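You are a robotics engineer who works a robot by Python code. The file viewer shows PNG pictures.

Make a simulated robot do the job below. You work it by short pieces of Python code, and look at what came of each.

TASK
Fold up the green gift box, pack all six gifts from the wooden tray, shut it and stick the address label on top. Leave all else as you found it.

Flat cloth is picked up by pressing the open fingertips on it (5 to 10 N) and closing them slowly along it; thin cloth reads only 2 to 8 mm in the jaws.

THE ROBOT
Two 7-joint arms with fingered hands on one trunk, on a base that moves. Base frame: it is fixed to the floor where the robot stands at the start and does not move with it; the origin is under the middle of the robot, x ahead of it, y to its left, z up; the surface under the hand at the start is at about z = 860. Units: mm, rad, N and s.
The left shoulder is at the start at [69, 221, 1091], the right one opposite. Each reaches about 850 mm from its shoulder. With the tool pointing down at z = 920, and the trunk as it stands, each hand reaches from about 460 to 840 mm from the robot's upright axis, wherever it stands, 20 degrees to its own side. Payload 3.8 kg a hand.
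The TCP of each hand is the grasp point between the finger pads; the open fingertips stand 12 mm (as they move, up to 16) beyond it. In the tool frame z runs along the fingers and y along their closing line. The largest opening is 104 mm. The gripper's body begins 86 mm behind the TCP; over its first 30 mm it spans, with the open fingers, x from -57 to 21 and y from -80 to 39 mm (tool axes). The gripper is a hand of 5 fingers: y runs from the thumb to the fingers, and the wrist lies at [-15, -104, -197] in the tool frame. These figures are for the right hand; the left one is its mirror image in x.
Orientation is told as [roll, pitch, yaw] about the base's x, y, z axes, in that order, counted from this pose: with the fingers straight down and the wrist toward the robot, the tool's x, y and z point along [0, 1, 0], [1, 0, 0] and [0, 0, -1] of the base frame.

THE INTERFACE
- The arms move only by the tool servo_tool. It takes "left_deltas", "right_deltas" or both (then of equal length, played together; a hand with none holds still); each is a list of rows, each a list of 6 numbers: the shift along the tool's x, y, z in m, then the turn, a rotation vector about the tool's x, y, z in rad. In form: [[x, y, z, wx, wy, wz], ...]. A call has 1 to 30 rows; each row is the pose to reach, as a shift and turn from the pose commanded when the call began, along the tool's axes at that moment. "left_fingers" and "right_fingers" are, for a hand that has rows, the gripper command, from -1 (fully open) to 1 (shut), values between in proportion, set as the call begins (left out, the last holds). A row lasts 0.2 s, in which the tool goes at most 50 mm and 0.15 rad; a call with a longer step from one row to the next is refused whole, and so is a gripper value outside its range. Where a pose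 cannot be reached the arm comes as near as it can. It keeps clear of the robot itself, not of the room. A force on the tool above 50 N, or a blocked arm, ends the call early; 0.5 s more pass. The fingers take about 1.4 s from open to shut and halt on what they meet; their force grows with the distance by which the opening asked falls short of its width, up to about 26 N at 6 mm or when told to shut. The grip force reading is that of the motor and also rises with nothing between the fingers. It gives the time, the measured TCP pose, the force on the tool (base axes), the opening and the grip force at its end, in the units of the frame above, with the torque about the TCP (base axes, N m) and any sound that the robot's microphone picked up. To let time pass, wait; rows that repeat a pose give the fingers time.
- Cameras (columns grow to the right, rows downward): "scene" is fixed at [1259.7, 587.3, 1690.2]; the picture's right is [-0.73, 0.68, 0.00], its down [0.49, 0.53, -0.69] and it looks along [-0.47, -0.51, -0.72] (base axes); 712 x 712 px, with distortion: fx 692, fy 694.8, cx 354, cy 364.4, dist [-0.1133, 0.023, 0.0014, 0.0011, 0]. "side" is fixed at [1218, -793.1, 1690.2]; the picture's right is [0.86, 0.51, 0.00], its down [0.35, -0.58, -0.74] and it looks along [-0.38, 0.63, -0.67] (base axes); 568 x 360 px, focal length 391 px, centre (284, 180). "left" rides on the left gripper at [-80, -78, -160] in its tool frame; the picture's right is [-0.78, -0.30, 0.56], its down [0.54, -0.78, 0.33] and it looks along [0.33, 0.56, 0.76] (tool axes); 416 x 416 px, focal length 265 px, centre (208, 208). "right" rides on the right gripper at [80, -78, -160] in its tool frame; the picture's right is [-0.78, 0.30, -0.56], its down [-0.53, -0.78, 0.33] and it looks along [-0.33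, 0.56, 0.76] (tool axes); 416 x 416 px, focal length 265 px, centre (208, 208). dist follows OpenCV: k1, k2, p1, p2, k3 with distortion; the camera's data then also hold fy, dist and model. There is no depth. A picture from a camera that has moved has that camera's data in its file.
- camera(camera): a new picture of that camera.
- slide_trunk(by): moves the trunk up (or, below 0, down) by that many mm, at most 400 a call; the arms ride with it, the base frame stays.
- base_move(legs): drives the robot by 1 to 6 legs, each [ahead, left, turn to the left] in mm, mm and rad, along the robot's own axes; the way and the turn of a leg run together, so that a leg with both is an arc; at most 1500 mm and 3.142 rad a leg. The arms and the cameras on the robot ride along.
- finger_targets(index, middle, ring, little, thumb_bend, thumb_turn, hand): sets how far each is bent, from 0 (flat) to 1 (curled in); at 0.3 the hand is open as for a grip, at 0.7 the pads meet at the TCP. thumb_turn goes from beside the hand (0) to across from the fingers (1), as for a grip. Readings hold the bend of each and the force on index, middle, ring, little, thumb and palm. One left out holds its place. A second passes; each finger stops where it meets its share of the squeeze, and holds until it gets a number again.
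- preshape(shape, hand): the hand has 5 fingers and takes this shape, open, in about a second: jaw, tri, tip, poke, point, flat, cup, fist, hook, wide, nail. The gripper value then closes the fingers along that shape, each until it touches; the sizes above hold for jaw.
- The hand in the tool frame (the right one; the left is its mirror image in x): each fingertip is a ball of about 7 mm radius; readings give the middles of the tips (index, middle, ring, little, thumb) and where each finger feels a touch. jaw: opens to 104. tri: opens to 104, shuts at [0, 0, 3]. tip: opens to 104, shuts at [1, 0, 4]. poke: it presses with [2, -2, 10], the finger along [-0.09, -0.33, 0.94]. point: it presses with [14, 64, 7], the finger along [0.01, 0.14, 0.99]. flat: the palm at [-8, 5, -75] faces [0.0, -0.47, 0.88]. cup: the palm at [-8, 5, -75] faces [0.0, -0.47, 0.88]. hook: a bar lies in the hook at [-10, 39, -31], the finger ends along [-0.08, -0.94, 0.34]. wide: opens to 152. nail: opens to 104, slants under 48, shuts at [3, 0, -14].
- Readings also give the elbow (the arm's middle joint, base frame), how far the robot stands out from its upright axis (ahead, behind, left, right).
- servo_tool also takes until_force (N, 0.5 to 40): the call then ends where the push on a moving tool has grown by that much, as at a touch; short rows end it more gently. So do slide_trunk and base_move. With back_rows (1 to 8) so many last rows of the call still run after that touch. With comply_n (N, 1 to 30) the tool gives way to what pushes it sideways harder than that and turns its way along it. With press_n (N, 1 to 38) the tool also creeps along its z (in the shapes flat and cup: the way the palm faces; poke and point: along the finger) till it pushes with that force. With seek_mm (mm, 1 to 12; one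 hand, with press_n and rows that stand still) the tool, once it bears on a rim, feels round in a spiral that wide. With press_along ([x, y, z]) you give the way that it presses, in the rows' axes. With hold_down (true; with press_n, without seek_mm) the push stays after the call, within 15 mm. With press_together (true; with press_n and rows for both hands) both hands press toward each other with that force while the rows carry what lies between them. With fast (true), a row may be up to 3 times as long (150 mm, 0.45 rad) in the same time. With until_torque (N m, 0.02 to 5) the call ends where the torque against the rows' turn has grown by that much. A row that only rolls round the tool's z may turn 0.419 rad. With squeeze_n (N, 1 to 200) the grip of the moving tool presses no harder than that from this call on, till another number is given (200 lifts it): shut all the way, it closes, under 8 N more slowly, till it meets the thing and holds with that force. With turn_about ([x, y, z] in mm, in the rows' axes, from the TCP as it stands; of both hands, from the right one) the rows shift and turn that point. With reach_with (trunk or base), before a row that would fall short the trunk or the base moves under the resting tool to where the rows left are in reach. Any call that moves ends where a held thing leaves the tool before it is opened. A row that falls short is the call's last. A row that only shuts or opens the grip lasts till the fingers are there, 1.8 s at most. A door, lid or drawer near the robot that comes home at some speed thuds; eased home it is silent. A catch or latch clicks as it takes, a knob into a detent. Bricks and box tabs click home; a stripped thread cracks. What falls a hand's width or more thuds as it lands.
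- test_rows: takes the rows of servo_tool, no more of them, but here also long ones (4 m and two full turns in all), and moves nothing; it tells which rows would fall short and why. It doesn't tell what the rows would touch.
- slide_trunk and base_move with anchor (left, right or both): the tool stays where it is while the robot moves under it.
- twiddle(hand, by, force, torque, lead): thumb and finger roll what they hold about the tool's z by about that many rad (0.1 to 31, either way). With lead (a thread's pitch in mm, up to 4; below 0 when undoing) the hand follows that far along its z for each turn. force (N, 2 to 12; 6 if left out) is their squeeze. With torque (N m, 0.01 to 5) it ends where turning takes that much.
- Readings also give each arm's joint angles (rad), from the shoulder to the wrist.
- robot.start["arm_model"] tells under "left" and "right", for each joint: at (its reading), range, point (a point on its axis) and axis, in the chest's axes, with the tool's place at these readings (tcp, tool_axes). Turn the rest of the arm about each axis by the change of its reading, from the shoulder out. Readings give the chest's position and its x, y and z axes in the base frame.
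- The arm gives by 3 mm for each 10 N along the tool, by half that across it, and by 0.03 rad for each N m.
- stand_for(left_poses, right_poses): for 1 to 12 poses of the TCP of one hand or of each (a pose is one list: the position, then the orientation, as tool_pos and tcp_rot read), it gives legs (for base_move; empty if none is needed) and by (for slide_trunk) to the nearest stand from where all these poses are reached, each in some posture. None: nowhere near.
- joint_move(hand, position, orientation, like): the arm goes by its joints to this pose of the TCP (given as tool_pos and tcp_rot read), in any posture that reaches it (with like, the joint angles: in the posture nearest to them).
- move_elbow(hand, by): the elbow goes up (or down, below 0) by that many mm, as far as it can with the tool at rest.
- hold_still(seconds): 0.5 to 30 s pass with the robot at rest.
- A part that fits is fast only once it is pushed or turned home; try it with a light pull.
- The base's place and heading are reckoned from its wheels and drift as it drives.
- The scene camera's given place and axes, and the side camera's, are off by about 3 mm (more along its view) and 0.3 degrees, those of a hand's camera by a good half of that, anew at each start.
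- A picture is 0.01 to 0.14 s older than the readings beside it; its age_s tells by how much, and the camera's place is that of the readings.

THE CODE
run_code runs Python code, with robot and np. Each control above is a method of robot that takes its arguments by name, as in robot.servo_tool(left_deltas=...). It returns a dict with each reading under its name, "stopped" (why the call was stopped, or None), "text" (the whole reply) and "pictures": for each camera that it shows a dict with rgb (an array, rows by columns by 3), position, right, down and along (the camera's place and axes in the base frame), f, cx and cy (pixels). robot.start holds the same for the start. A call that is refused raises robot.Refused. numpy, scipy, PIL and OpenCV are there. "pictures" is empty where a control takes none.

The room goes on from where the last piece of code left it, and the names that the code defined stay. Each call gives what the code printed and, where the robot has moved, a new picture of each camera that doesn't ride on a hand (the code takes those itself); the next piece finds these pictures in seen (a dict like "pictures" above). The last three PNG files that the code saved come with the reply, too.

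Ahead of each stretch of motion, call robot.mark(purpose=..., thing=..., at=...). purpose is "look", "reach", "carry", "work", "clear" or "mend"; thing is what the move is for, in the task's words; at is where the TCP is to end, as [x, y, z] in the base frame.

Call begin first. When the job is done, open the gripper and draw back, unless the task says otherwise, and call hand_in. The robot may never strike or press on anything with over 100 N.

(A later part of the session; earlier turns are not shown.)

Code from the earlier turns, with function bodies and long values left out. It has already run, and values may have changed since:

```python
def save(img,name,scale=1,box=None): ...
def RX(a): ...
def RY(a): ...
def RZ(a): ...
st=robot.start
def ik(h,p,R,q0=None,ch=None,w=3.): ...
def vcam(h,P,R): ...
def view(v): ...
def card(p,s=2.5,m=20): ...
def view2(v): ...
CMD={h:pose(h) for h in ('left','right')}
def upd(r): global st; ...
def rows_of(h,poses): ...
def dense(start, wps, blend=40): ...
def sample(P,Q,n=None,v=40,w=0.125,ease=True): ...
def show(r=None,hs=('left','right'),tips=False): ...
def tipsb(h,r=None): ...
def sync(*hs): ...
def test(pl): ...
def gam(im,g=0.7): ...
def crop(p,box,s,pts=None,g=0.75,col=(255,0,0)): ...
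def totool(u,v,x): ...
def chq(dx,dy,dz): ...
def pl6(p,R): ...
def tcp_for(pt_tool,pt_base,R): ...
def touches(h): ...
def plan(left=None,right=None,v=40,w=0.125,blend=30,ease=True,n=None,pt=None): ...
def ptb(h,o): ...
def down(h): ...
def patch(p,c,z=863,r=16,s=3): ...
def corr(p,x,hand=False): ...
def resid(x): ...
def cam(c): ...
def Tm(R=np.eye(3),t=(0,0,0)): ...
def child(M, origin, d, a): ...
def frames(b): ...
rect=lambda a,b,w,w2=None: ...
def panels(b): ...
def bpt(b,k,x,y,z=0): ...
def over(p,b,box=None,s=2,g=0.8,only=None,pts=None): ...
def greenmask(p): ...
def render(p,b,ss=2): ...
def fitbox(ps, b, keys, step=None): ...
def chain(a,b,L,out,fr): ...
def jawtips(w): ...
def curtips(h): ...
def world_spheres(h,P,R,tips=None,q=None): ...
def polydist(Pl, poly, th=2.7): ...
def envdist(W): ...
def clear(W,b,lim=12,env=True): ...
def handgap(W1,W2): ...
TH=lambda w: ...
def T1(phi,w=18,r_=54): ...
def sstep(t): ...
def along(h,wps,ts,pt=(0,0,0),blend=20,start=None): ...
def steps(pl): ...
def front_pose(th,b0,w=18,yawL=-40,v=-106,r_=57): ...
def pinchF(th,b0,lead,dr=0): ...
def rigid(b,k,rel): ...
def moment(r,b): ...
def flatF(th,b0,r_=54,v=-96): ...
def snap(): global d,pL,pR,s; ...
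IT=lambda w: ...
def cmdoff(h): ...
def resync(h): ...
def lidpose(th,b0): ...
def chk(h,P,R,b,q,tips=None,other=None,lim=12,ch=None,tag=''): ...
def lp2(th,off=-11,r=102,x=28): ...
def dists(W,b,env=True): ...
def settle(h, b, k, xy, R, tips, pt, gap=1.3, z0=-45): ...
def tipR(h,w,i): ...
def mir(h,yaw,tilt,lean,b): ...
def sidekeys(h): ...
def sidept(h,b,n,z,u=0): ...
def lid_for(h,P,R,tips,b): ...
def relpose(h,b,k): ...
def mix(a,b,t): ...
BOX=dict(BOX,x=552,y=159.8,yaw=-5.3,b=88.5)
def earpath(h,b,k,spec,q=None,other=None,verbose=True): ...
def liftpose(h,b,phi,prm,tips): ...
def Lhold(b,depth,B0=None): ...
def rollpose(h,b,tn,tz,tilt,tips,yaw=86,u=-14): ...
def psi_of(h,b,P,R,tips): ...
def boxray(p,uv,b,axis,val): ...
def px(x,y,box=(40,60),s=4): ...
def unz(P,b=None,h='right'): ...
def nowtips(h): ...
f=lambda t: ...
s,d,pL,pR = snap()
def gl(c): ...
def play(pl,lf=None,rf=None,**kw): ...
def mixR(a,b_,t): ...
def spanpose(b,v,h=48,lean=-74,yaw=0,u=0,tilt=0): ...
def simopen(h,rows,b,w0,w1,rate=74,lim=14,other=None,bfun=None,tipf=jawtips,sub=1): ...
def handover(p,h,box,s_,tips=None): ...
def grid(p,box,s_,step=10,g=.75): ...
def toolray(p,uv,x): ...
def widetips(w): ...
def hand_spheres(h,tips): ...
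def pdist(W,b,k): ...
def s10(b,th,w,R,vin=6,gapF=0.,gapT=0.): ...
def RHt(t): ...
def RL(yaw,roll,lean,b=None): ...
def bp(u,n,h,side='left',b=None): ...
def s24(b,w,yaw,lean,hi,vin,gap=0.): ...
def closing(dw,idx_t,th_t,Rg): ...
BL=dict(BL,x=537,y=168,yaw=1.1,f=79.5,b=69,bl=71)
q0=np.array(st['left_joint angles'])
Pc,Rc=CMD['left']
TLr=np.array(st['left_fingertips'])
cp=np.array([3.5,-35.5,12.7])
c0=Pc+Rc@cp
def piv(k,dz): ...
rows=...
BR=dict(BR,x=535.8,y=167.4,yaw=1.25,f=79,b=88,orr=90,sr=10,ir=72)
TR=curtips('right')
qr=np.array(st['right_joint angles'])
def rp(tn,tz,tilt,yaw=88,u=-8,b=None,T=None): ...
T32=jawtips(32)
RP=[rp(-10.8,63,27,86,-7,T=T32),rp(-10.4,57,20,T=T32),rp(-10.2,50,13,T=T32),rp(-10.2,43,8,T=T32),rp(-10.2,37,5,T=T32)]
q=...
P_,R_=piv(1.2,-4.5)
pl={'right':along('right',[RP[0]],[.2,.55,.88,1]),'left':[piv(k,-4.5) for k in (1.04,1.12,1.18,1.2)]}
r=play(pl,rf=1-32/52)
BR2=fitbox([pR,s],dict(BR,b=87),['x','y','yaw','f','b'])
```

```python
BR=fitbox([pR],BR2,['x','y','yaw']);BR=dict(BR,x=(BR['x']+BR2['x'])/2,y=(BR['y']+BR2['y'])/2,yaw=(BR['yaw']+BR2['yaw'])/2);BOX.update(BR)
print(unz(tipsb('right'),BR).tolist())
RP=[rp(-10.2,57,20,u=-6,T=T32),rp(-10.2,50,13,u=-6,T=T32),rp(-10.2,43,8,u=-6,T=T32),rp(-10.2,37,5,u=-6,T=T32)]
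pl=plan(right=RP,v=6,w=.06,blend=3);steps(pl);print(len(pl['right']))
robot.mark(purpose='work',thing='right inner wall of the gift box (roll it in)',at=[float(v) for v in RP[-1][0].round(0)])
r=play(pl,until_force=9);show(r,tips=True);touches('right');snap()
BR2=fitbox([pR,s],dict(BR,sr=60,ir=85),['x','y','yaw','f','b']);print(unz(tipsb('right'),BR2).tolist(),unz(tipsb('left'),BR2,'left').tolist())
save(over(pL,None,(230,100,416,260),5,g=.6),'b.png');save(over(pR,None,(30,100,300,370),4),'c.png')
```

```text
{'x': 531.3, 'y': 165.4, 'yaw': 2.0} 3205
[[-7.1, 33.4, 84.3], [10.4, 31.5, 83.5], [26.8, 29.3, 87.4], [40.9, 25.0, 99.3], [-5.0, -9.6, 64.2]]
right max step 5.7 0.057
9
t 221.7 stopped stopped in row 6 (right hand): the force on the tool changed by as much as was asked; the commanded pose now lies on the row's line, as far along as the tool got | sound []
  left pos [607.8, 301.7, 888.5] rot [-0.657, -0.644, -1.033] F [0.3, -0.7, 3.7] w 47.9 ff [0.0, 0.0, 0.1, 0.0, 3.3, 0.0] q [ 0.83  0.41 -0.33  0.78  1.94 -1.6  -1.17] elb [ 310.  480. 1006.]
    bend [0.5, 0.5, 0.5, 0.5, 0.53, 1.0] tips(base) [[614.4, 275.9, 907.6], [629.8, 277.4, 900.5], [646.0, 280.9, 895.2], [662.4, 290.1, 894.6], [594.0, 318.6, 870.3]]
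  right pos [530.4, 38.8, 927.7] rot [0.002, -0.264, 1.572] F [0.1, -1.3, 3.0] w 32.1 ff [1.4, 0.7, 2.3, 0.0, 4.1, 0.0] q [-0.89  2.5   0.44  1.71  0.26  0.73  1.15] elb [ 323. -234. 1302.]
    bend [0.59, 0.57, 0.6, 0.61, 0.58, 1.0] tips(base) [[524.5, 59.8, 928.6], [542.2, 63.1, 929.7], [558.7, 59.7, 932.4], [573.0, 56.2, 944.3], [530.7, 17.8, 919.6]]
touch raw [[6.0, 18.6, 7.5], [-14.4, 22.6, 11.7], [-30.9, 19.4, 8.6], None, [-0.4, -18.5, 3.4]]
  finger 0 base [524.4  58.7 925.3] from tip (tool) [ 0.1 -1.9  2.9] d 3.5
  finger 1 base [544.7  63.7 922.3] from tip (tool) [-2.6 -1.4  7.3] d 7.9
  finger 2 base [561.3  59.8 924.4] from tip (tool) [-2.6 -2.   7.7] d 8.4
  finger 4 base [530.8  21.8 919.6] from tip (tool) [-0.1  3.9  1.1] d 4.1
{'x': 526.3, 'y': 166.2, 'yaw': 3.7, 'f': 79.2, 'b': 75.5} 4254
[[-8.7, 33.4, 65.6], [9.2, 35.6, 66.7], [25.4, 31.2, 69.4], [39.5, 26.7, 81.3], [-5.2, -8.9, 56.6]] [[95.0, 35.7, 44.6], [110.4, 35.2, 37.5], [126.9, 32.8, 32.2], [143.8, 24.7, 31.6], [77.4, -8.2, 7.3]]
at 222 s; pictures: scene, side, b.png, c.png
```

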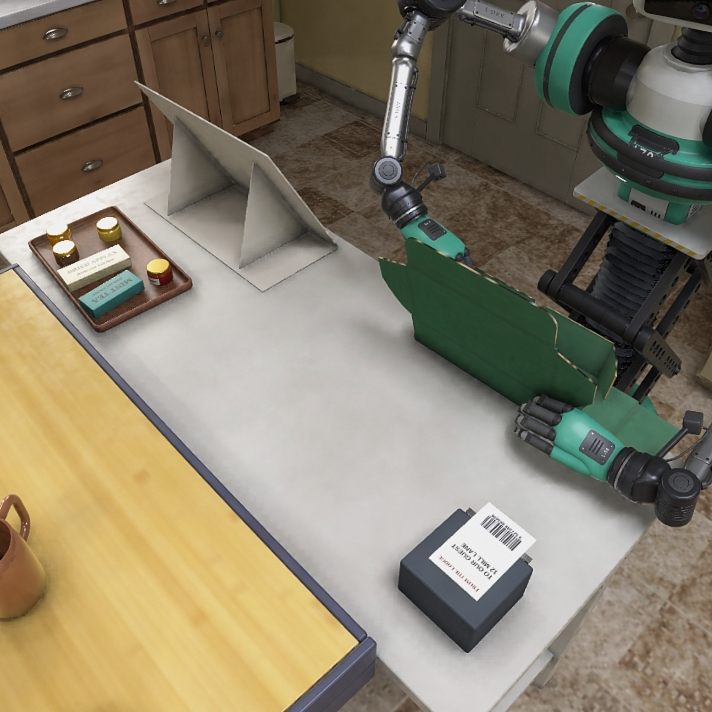

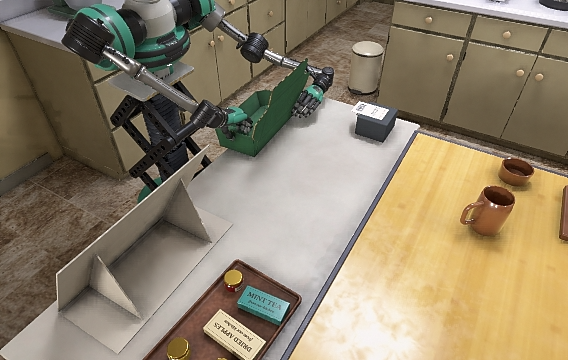

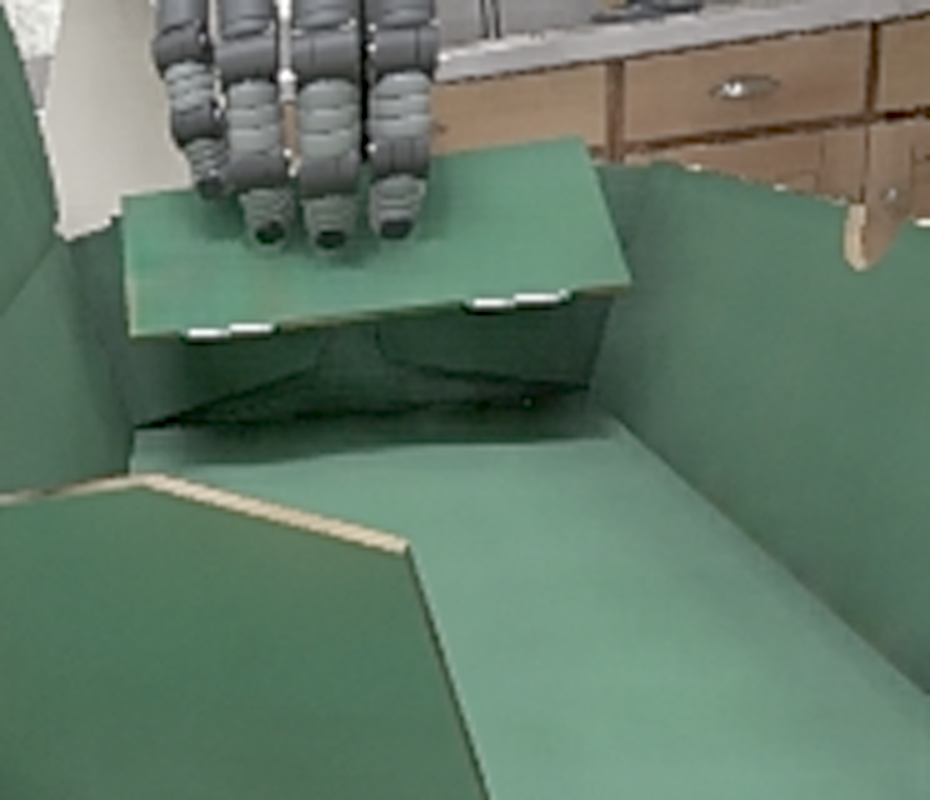

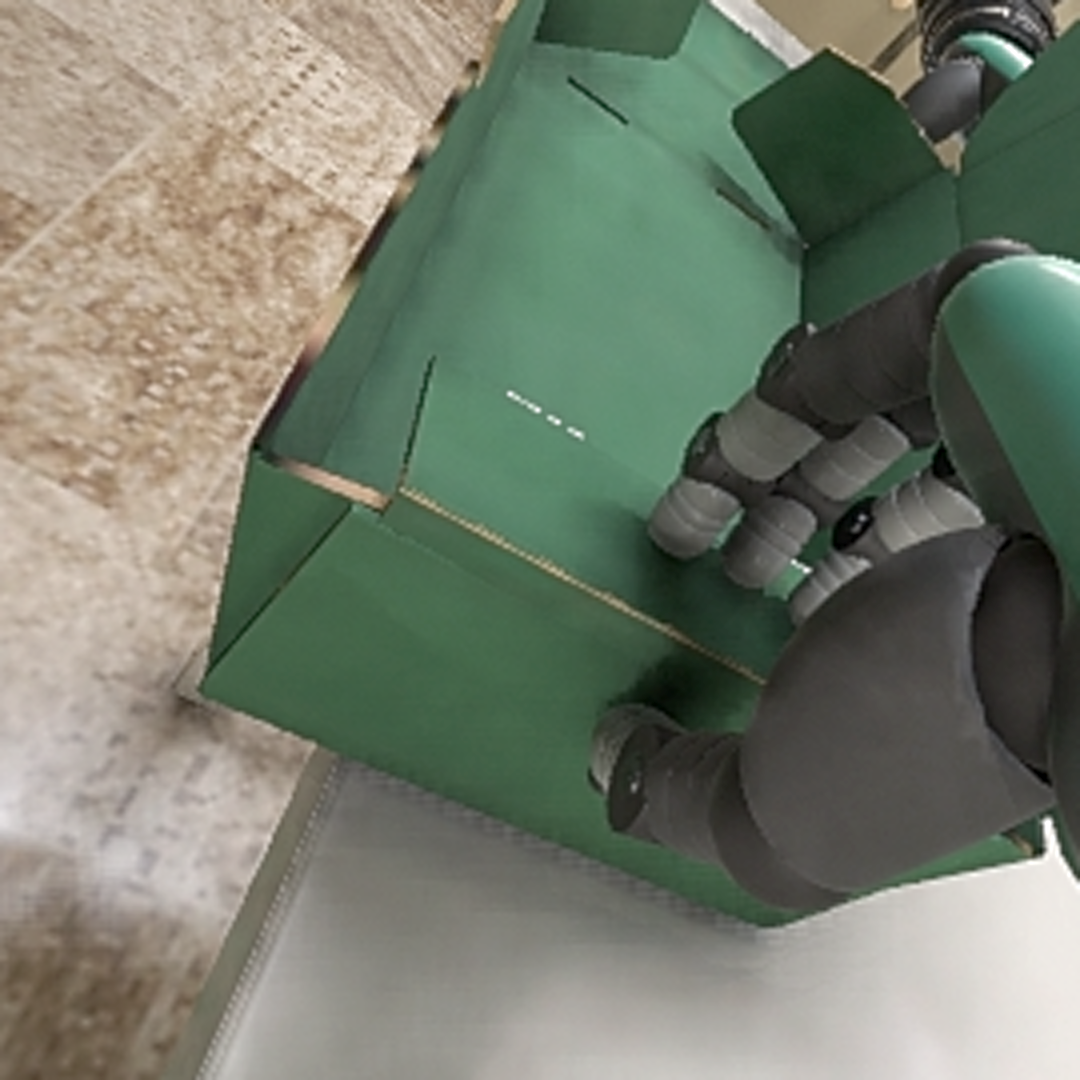

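```python
print(resync('left'),resync('right'))
BR=fitbox([pR],dict(BR2,sr=15,ir=105),['x','y','yaw']);BL=fitbox([pL,s],dict(BR2,sr=15,ir=105),['x','y','yaw','f','b'])
BOX.update(dict(BR2,sr=15,ir=105,x=526.6,y=166.4,yaw=3.65,f=79,b=75.5))
def turned(b,dyaw,u=-5,v=-140):
    c=bpt(b,'base',u,v,0);o=np.array([b['x'],b['y'],b['z']]);o2=c+RZ(dyaw)@(o-c);return dict(b,x=o2[0],y=o2[1],yaw=b['yaw']+dyaw)
BT=turned(BOX,-3.3);print(BT['x'],BT['y'],BT['yaw'])
TW=np.array([[6.1,71.7,-5.1],[-11.3,70.6,-3.8],[-28,71,-6.8],[-43,68.2,-27.6],[-.1,-71,-5.3]]);thW=TW[4]*[-1,1,1]
RFa=RL(22,7,-73,BOX);PFa=tcp_for(thW,bp(-102,14,66,'left',BOX),RFa)
RFb=RL(22,8,-73,BT);PFb=tcp_for(thW,bp(-95.5,16,54.5,'left',BT),RFb)
Pc,Rc=CMD['left'];Mb=frames(BOX)['base'][:3,:3]
wps=[(Pc+Mb@[10,14,12],Rc),(Pc+Mb@[12,58,26],mixR(Rc,RFa,.14)),(Pc+Mb@[-25,85,40],mixR(Rc,RFa,.45)),(PFa+Mb@[22,62,14],mixR(Rc,RFa,.82)),(PFa+Mb@[-3,30,5],RFa),(PFa,RFa)]
pl=plan(left=wps,v=26,w=.13,blend=10);steps(pl)
simopen('left',pl['left'],BOX,48,127,rate=108,tipf=widetips,lim=9);pF=pl
chk('left',PFb,RFb,BT,q0,TW,None,lim=10)
```

```text
[-1.5  0.6 -0.8] [ 0.4 -0.3 -0.7]
{'x': 526.3, 'y': 166.2, 'yaw': 3.6} 2738
{'x': 529.0, 'y': 166.9, 'yaw': 3.6, 'f': 78.9, 'b': 76.5} 3526
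534.6674442681881 166.3936063260992 0.3500000000000001
left max step 25.6 0.128
1 w70 [611. 310. 894.] ik 0.0 0.0 m 0.35 [ 0.86  0.41 -0.33  0.74  1.94 -1.62 -1.18]  | thumb-table:-1 thumb-ol:0 palm-wl:6 idx-back:8 idx-lid:9 idx-wl:9
2 w91 [615. 329. 904.] ik 0.0 0.0 m 0.35 [ 0.86  0.44 -0.31  0.74  1.96 -1.62 -1.13]  | thumb-ol:1 thumb-table:2
3 w113 [615. 353. 911.] ik 0.0 0.0 m 0.4 [ 0.79  0.49 -0.25  0.81  2.   -1.58 -1.03]  | thumb-il:4 thumb-sl:5 thumb-table:7 thumb-ol:8
4 w127 [607. 366. 916.] ik 0.0 0.0 m 0.49 [ 0.67  0.54 -0.19  0.97  2.04 -1.49 -0.89]  | 
5 w127 [597. 372. 920.] ik 0.0 0.0 m 0.6 [ 0.53  0.59 -0.13  1.13  2.07 -1.38 -0.77]  | 
6 w127 [587. 378. 924.] ik 0.0 0.0 m 0.71 [ 0.4   0.62 -0.07  1.28  2.09 -1.27 -0.65]  | 
7 w127 [577. 385. 927.] ik 0.0 0.0 m 0.73 [ 0.27  0.65 -0.01  1.42  2.1  -1.15 -0.53]  | 
8 w127 [561. 383. 929.] ik 0.0 0.0 m 0.74 [ 0.11  0.67  0.06  1.58  2.09 -1.02 -0.4 ]  | 
9 w127 [545. 381. 930.] ik 0.0 0.0 m 0.76 [-0.04  0.68  0.12  1.73  2.06 -0.89 -0.28]  | 
10 w127 [528. 378. 931.] ik 0.0 0.0 m 0.61 [-0.19  0.69  0.17  1.87  2.02 -0.75 -0.14]  | 
11 w127 [511. 376. 932.] ik 0.0 0.0 m 0.48 [-0.34  0.72  0.22  2.    1.96 -0.62  0.01]  | 
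12 w127 [497. 369. 932.] ik 0.0 0.0 m 0.36 [-0.48  0.76  0.23  2.12  1.86 -0.45  0.21]  | 
13 w127 [487. 354. 927.] ik 0.0 0.0 m 0.25 [-0.55  0.72  0.22  2.23  1.49 -0.37  0.61]  | 
14 w127 [478. 336. 923.] ik 0.0 0.0 m 0.16 [-0.54  0.5   0.2   2.32  1.11 -0.5   0.88]  | 
15 w127 [481. 318. 920.] ik 0.0 0.0 m 0.16 [-0.51  0.45  0.15  2.32  1.   -0.52  0.92]  | lit-ol:8 lit-sl:8 thumb-front:8 lit-il:9
16 w127 [482. 311. 919.] ik 0.0 0.0 m 0.16 [-0.49  0.42  0.12  2.32  0.96 -0.53  0.93]  | thumb-front:5 thumb-fl:6 lit-ol:7 lit-sl:8 lit-il:9
 [505. 311. 906.] ik 0.0 0.0 m 0.28 [-0.32  0.11  0.22  2.21  1.06 -0.85  0.61]  | lit-ol:-6 lit-il:-4 lit-sl:-4 lit-table:-3 thumb-fl:-1 thumb-front:-1 ring-ol:2 palm-il:5 ring-table:5
at 222 s; pictures: scene, side
```

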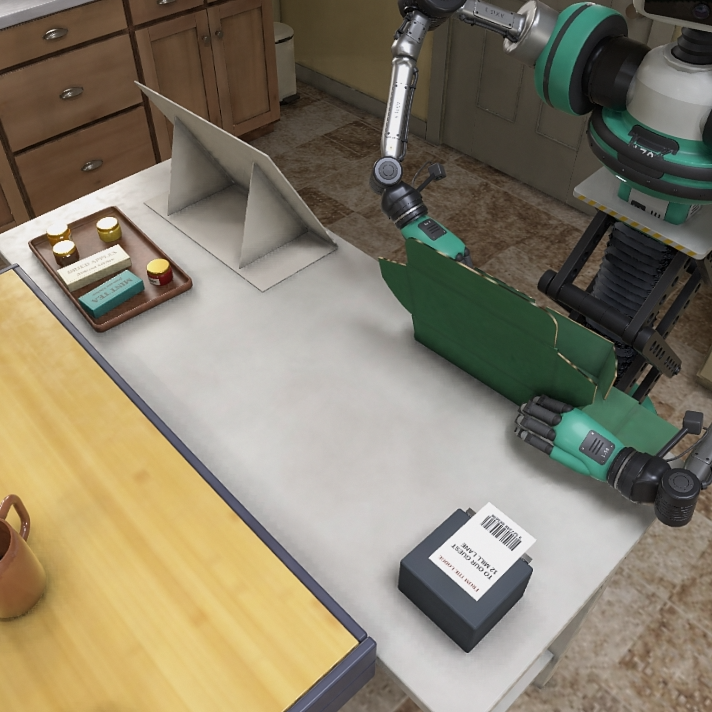

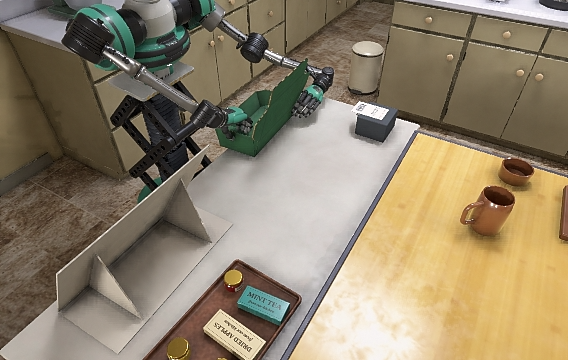

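```python
rows=pF['left'];rows[0]=(Pc+Mb@[9,14,13],rows[0][1]);rows[1]=(Pc+Mb@[12,37,25],rows[1][1]);rows[2]=(rows[2][0]+[0,4,8],rows[2][1]);rows[3]=(rows[3][0]+[0,0,5],rows[3][1]);rows[4]=(rows[4][0]+[0,0,3],rows[4][1])
simopen('left',rows[:5],BOX,48,127,rate=108,tipf=widetips,lim=9);steps({'left':rows})
robot.mark(purpose='mend',thing='front wall of the gift box (stand it up again)',at=[float(v) for v in PFa.round(0)])
r=play({'left':rows},lf=-0.684);show(r,tips=True);snap()
B2=fitbox([pR,s],BOX,['x','y','yaw','f','b']);print(unz(tipsb('right'),B2).tolist(),unz(tipsb('left'),B2,'left').tolist())
save(over(pL,B2,None,2),'b.png');save(over(pR,B2,(30,100,300,370),3),'c.png')
```

```text
1 w70 [614. 317. 901.] ik 0.0 0.0 m 0.34 [ 0.88  0.42 -0.33  0.71  1.94 -1.64 -1.18]  | thumb-table:6 palm-wl:7 thumb-ol:7
2 w91 [616. 340. 913.] ik 0.0 0.0 m 0.33 [ 0.87  0.46 -0.3   0.73  1.97 -1.64 -1.12]  | 
3 w113 [615. 357. 919.] ik 0.0 0.0 m 0.4 [ 0.79  0.51 -0.25  0.83  2.01 -1.58 -1.01]  | 
4 w127 [607. 366. 921.] ik 0.0 0.0 m 0.49 [ 0.66  0.55 -0.19  0.99  2.05 -1.48 -0.88]  | 
5 w127 [597. 372. 923.] ik 0.0 0.0 m 0.6 [ 0.53  0.59 -0.13  1.14  2.07 -1.37 -0.76]  | 
left max step 26.1 0.128
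t 225.7 stopped None | sound []
  left pos [480.8, 309.9, 918.0] rot [-1.276, 0.122, 0.447] F [0.1, 0.3, 0.0] w 127.3 ff [0.0, 0.0, 0.1, 0.1, 0.0, 0.1] q [-0.99  1.84  0.2   2.33  2.13  0.72  0.66] elb [ 198.  653. 1200.]
    bend [0.24, 0.23, 0.22, 0.15, 0.0, 1.0] tips(base) [[543.5, 342.5, 916.9], [540.7, 345.1, 900.0], [536.0, 353.1, 884.7], [521.9, 371.4, 876.4], [415.3, 283.6, 928.4]]
  right pos [530.6, 39.2, 928.0] rot [0.002, -0.263, 1.568] F [0.7, -0.6, 1.5] w 31.7 ff [1.2, 1.0, 0.1, 0.0, 1.2, 0.1] q [-0.88  2.5   0.44  1.72  0.26  0.73  1.16] elb [ 326. -234. 1300.]
    bend [0.59, 0.57, 0.6, 0.62, 0.58, 1.0] tips(base) [[524.2, 61.4, 929.3], [541.6, 64.8, 930.1], [558.2, 59.2, 933.7], [573.3, 56.1, 945.2], [530.9, 16.8, 919.4]]
{'x': 527.3, 'y': 167.4, 'yaw': 3.4, 'f': 78.4, 'b': 75.8} 3947
[[-9.4, 33.9, 66.3], [8.2, 36.2, 67.1], [24.4, 29.7, 70.7], [39.3, 25.7, 82.2], [-5.3, -11.1, 56.4]] [[26.5, -34.3, 53.9], [23.9, -37.1, 37.0], [19.7, -45.4, 21.7], [6.7, -64.4, 13.4], [-104.9, 16.9, 65.4]]
at 226 s; pictures: scene, side, b.png, c.png
```

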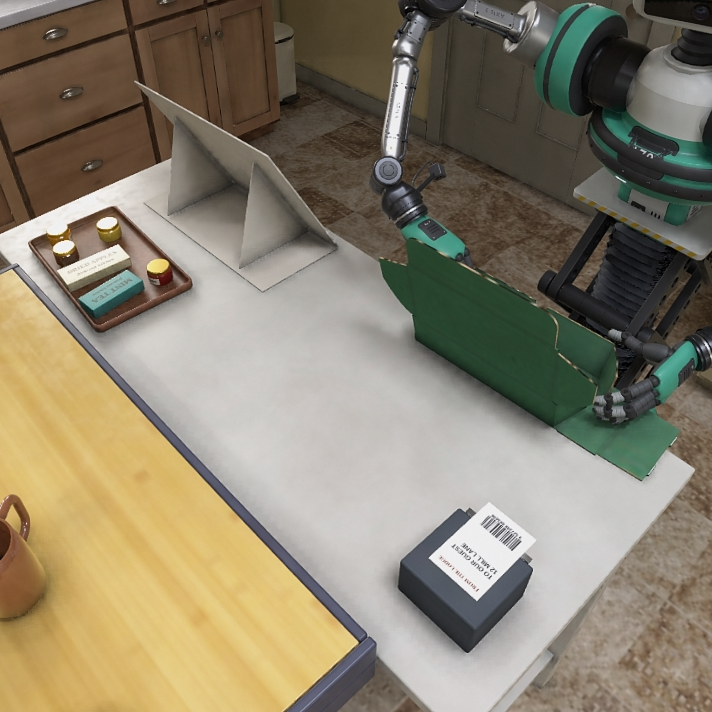

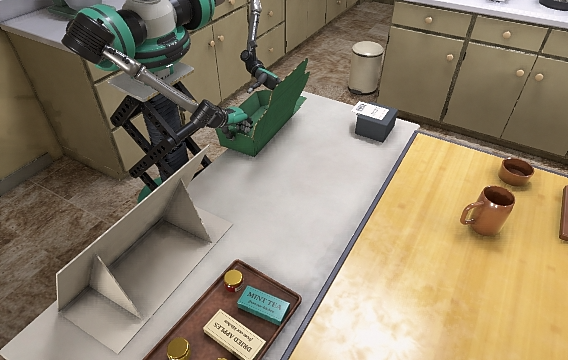

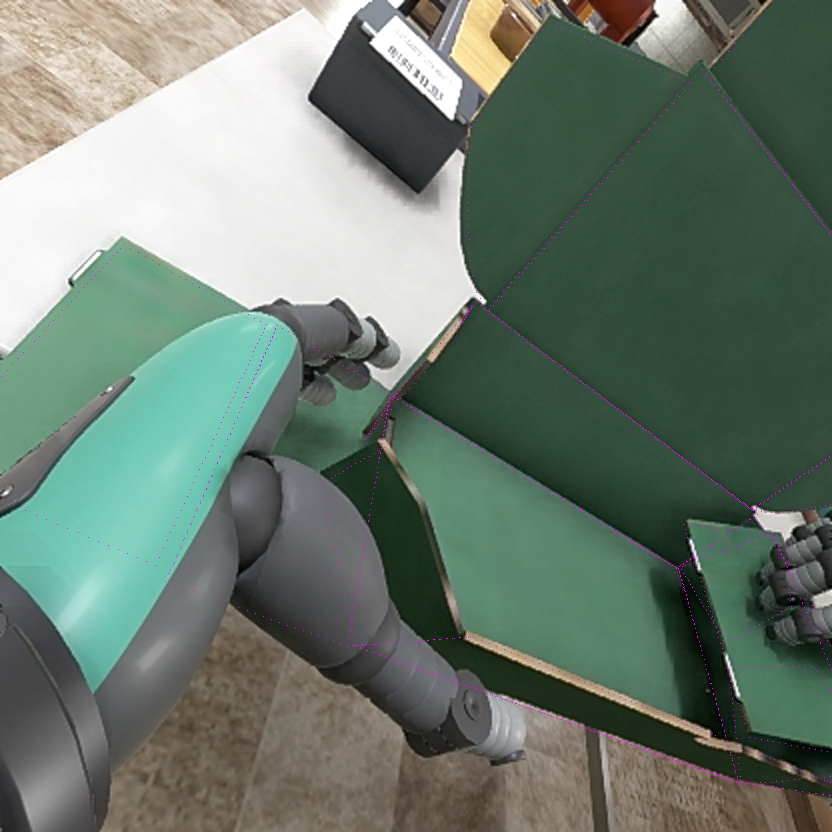

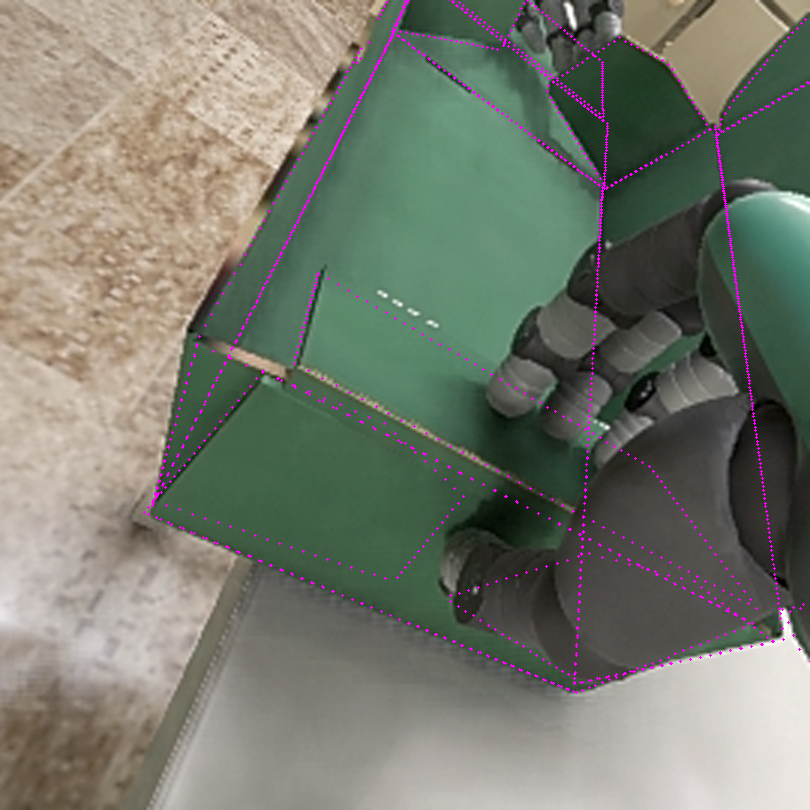

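```python
BOX.update(x=527.3,y=167.2,yaw=3.4,f=78.5,b=75.8)
BT=turned(BOX,-3.0);TL=curtips('left');thW=TL[4]*[-1,1,1]
RFb=RL(22,8,-73,BT);PFb=tcp_for(thW,bp(-95,16,54.5,'left',BT),RFb)
pl=plan(left=[(PFb+[-3,0,9.5],RFb),(PFb,RFb)],v=8,blend=3);pl['left'].append(pl['left'][-1]);print(len(pl['left']))
robot.mark(purpose='work',thing='gift box (push it back onto the table and pin it)',at=[float(v) for v in PFb.round(0)])
r=play(pl);show(r,tips=True);touches('left');snap()
B2=fitbox([pR,s],BT,['x','y','yaw','f','b']);print(unz(tipsb('right'),B2).tolist(),unz(tipsb('left'),B2,'left').tolist())
save(over(pL,B2,None,2),'b.png');save(over(pR,B2,(30,100,300,370),3),'c.png')
```

```text
7
t 227.6 stopped None | sound []
  left pos [505.2, 312.6, 907.8] rot [-1.272, 0.123, 0.396] F [-1.6, 1.7, 4.6] w 127.4 ff [0.0, 0.0, 0.0, 6.1, 0.9, 0.0] q [-1.03  1.96  0.24  2.22  2.06  0.71  0.83] elb [ 228.  640. 1211.]
    bend [0.24, 0.23, 0.22, 0.17, 0.0, 1.0] tips(base) [[569.4, 341.9, 906.6], [566.8, 344.8, 889.8], [562.4, 353.1, 874.4], [548.8, 371.4, 868.9], [438.4, 289.7, 918.3]]
  right pos [530.2, 39.1, 927.9] rot [0.002, -0.263, 1.568] F [0.9, -0.9, 1.6] w 31.2 ff [1.4, 0.7, 0.0, 0.0, 0.8, 0.1] q [-0.88  2.5   0.44  1.72  0.26  0.73  1.16] elb [ 326. -234. 1300.]
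    bend [0.59, 0.57, 0.6, 0.62, 0.58, 1.0] tips(base) [[523.8, 61.3, 929.2], [541.1, 62.5, 930.4], [557.8, 59.1, 933.6], [572.9, 56.0, 945.1], [530.5, 16.7, 919.3]]
touch raw [None, None, None, [45.3, 71.3, -24.5], [-2.7, -64.0, -8.2]]
  finger 3 base [552.2 372.1 863.2] from tip (tool) [4.8 4.1 2.2] d 6.7
  finger 4 base [444.4 294.8 920.6] from tip (tool) [-2.4  7.2 -3.3] d 8.3
{'x': 531.2, 'y': 167.4, 'yaw': 1.7, 'f': 78.3, 'b': 76.1} 4175
[[-10.6, 33.7, 66.2], [6.7, 34.4, 67.4], [23.3, 30.5, 70.6], [38.3, 26.9, 82.1], [-5.1, -11.1, 56.3]] [[43.4, -33.8, 43.6], [40.8, -36.7, 26.8], [36.7, -45.2, 11.4], [23.6, -63.9, 5.9], [-89.1, 14.5, 55.3]]
at 228 s; pictures: scene, side, b.png, c.png
```

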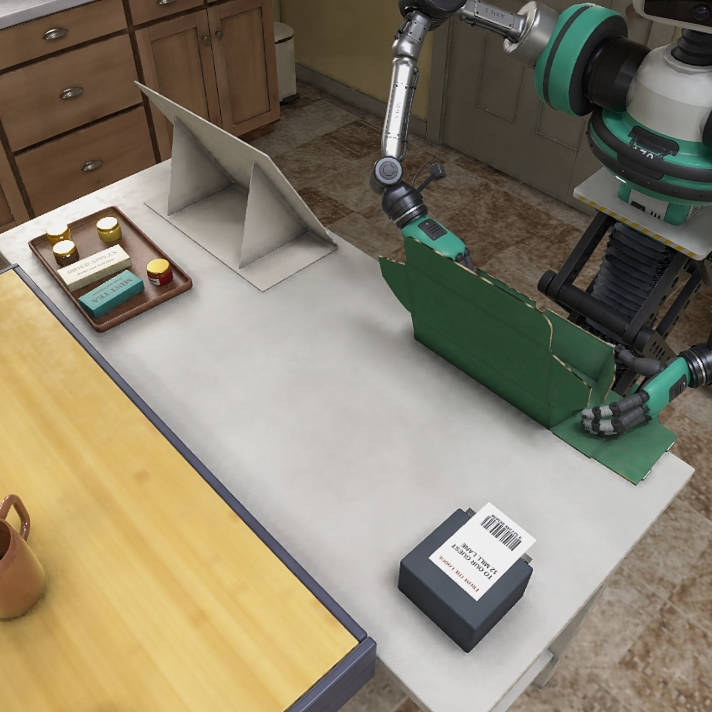

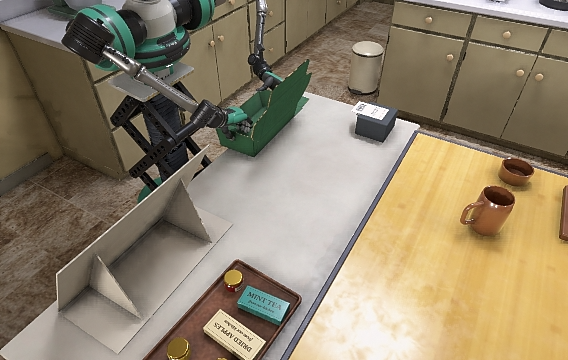

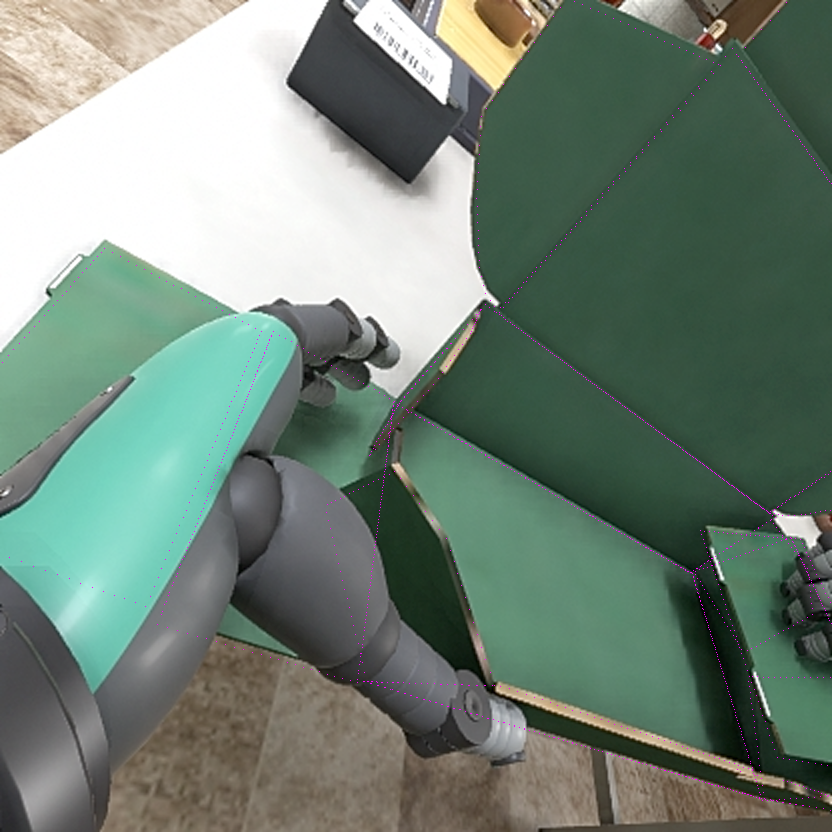

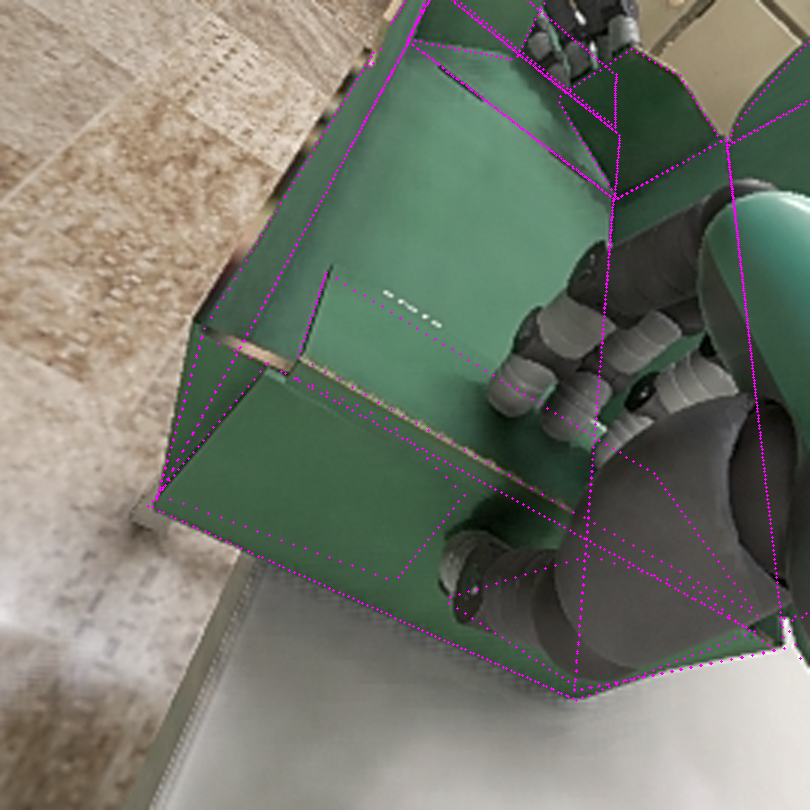

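```python
BOX.update(x=531.2,y=167.4,yaw=1.7,f=78.3,b=76)
Pc,Rc=CMD['left'];cp=np.array([45.3,71.3,-24.5]);c0=Pc+Rc@cp;TLr=np.array(st['left_fingertips'])
def piv(k):
    R_=RZ(8.5*k)@Rc;return tcp_for(cp,c0+[0,0,-.5*min(1,3*k)],R_),R_
P_,R_=piv(1);print(unz(TLr@R_.T+P_,BOX,'left').tolist());chk('left',P_+[0,0,4],R_,dict(BOX,f=90),np.array(st['left_joint angles']),TLr*[-1,1,1],None,lim=10)
robot.mark(purpose='work',thing='front wall of the gift box (stand it upright)',at=[float(v) for v in P_.round(0)])
r=play({'left':[piv(k) for k in (.12,.36,.62,.86,1,1)]},squeeze_n=3);show(r,tips=True);touches('left');snap()
B2=fitbox([pR,s],dict(BOX,f=88),['x','y','yaw','f','b']);print(unz(tipsb('right'),B2).tolist(),unz(tipsb('left'),B2,'left').tolist())
save(over(pL,B2,None,2),'b.png');save(over(pR,B2,(30,100,300,370),3),'c.png')
```

```text
[[48.1, -36.3, 40.0], [44.9, -38.6, 23.2], [39.5, -46.2, 7.9], [23.7, -62.8, 2.4], [-75.9, 30.4, 54.0]]
 [515. 306. 909.] ik 0.0 0.0 m 0.01 [-1.11  2.05  0.32  2.27  2.32  0.89  0.7 ]  | thumb-front:-10 thumb-fl:-8 lit-ol:0 lit-sl:1 lit-il:2 lit-table:3 ring-ol:5 palm-il:8 palm-sl:8
t 229.3 stopped None | sound []
  left pos [512.3, 304.8, 908.2] rot [-1.269, 0.121, 0.535] F [-1.5, -3.2, 7.4] w 126.9 ff [0.1, 0.0, 0.1, 8.3, 1.3, 0.0] q [-1.09  2.14  0.26  2.26  2.32  0.97  0.76] elb [ 270.  612. 1226.]
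    bend [0.24, 0.23, 0.22, 0.13, 0.0, 1.0] tips(base) [[571.9, 342.7, 907.2], [568.8, 345.2, 890.4], [563.4, 352.9, 875.0], [546.7, 372.4, 868.3], [448.7, 272.2, 917.7]]
  right pos [530.0, 38.7, 928.0] rot [0.002, -0.263, 1.568] F [0.8, 1.4, 2.1] w 31.2 ff [1.4, 0.8, 0.1, 0.0, 0.5, 0.0] q [-0.89  2.5   0.44  1.71  0.26  0.73  1.15] elb [ 323. -236. 1302.]
    bend [0.58, 0.57, 0.6, 0.62, 0.58, 1.0] tips(base) [[523.6, 60.9, 929.3], [540.9, 64.0, 930.4], [557.6, 58.7, 933.7], [572.7, 55.6, 945.2], [530.3, 16.3, 919.4]]
touch raw [None, None, None, [45.9, 75.1, -28.3], [-2.3, -65.9, -2.3]]
  finger 3 base [552.  375.6 864. ] from tip (tool) [3.4 6.7 1. ] d 7.6
  finger 4 base [455.6 272.9 919. ] from tip (tool) [-2.8  6.1  2.1] d 7.0
{'x': 531.7, 'y': 167.4, 'yaw': 1.7, 'f': 90.1, 'b': 76.0} 4025
[[-11.3, 33.3, 66.3], [6.1, 35.9, 67.4], [22.6, 30.1, 70.7], [37.6, 26.5, 82.2], [-5.9, -11.5, 56.4]] [[45.4, -34.6, 44.2], [42.4, -37.1, 27.4], [37.2, -45.0, 12.0], [21.1, -65.0, 5.3], [-79.9, 32.3, 54.7]]
at 229 s; pictures: scene, side, b.png, c.png
```

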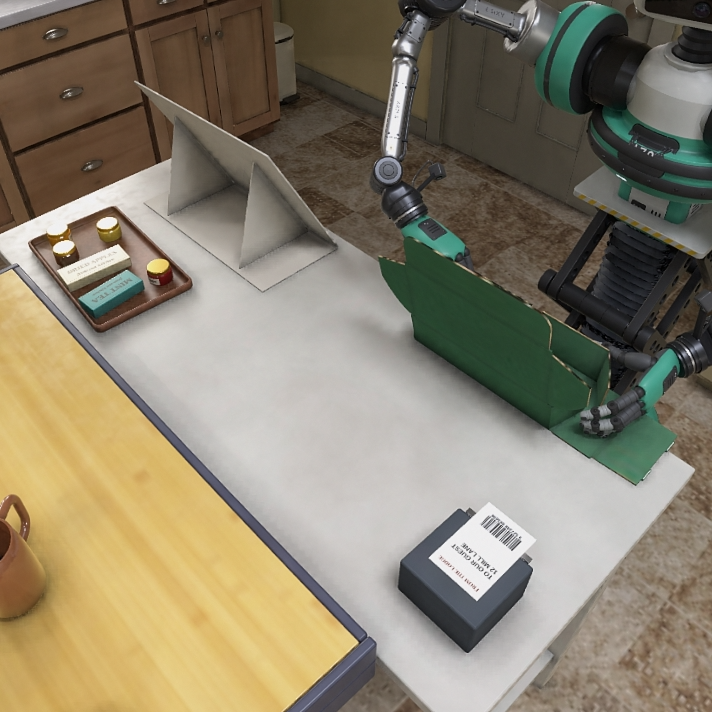

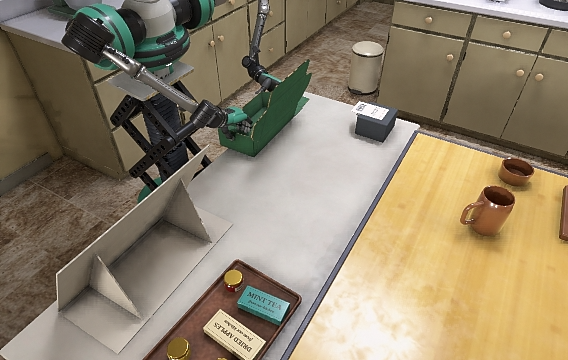

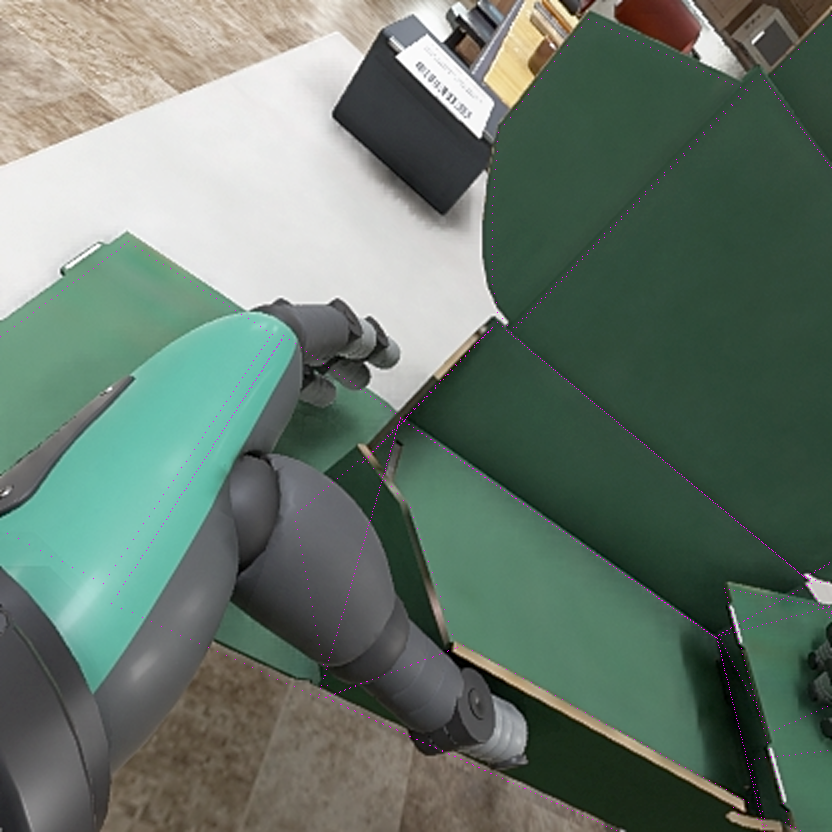

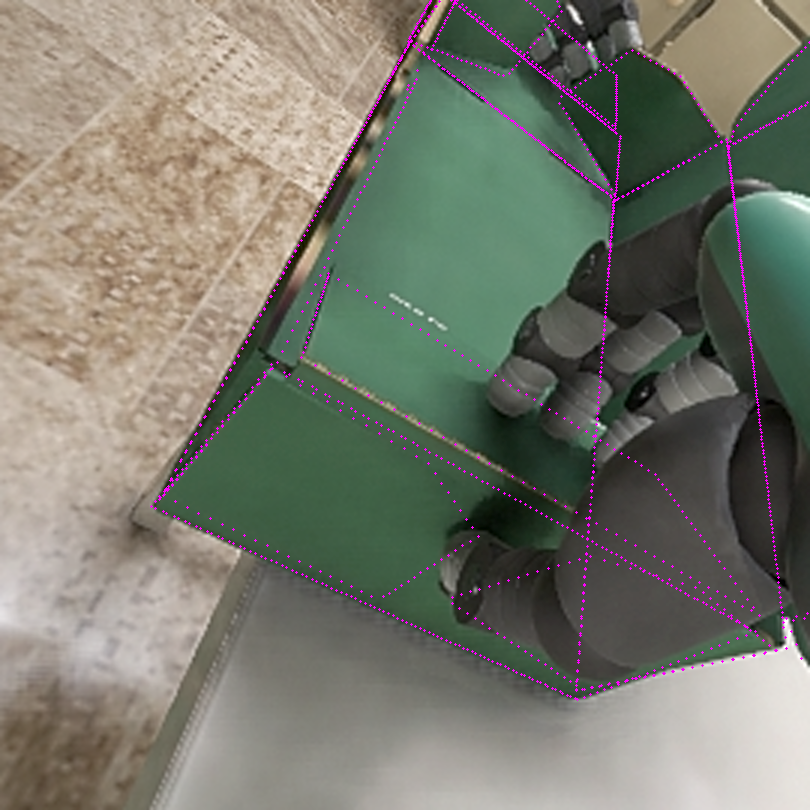

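```python
BOX.update(x=531.7,y=167.4,yaw=1.7,f=89,b=76);Mb=frames(BOX)['base'][:3,:3]
Pr,Rr0=CMD['right']
robot.mark(purpose='work',thing='right side wall of the gift box (press it against the front wall)',at=[float(v) for v in (Pr+Mb@[0,4,-4]).round(0)])
r=play({'right':[(Pr+Mb@[0,2,-1.5],Rr0),(Pr+Mb@[0,3.8,-3.6],Rr0),(Pr+Mb@[0,4,-4],Rr0),(Pr+Mb@[0,4,-4],Rr0)]});show(r,tips=True);touches('right');print(r.get('right_mean force'));print(unz(tipsb('right'),BOX).tolist());snap()
save(over(pL,BOX,(300,250,416,416),5,g=.6),'b.png');save(over(pR,BOX,(30,100,300,370),3),'c.png')
```

```text
t 230.6 stopped None | sound []
  left pos [512.8, 305.0, 908.5] rot [-1.27, 0.12, 0.533] F [-1.0, -3.1, 8.4] w 127.9 ff [0.0, 0.0, 0.0, 8.3, 0.9, 0.1] q [-1.08  2.15  0.25  2.26  2.32  0.97  0.77] elb [ 273.  609. 1228.]
    bend [0.24, 0.23, 0.22, 0.1, 0.0, 1.0] tips(base) [[572.4, 342.8, 907.6], [569.4, 345.3, 890.7], [564.0, 353.0, 875.4], [549.2, 374.8, 867.6], [449.1, 272.9, 919.9]]
  right pos [531.7, 43.2, 924.6] rot [0.0, -0.265, 1.568] F [1.3, -1.0, 4.4] w 32.1 ff [1.3, 2.0, 0.5, 0.0, 1.4, 0.0] q [-0.92  2.48  0.48  1.71  0.2   0.72  1.19] elb [ 323. -240. 1292.]
    bend [0.58, 0.57, 0.6, 0.62, 0.58, 1.0] tips(base) [[526.3, 66.5, 927.1], [542.2, 67.3, 927.0], [559.3, 63.2, 930.4], [574.3, 60.0, 941.9], [532.0, 20.8, 915.9]]
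touch raw [[5.9, 17.5, 8.1], [-15.0, 21.4, 10.8], [-30.4, 17.8, 6.0], None, [-0.6, -18.1, 5.2]]
  finger 0 base [525.9  62.2 921.4] from tip (tool) [ 0.4 -5.6  4.4] d 7.1
  finger 1 base [546.8  66.6 919.8] from tip (tool) [-4.6 -2.5  6.8] d 8.6
  finger 2 base [562.2  61.9 923.5] from tip (tool) [-2.9 -3.1  6.3] d 7.6
  finger 4 base [532.3  27.1 914.8] from tip (tool) [-0.2  5.8  2.7] d 6.4
None
[[-8.4, 38.8, 64.1], [7.5, 39.1, 64.0], [24.5, 34.5, 67.4], [39.4, 30.9, 78.9], [-4.0, -7.1, 52.9]]
at 231 s; pictures: scene, side, b.png, c.png
```

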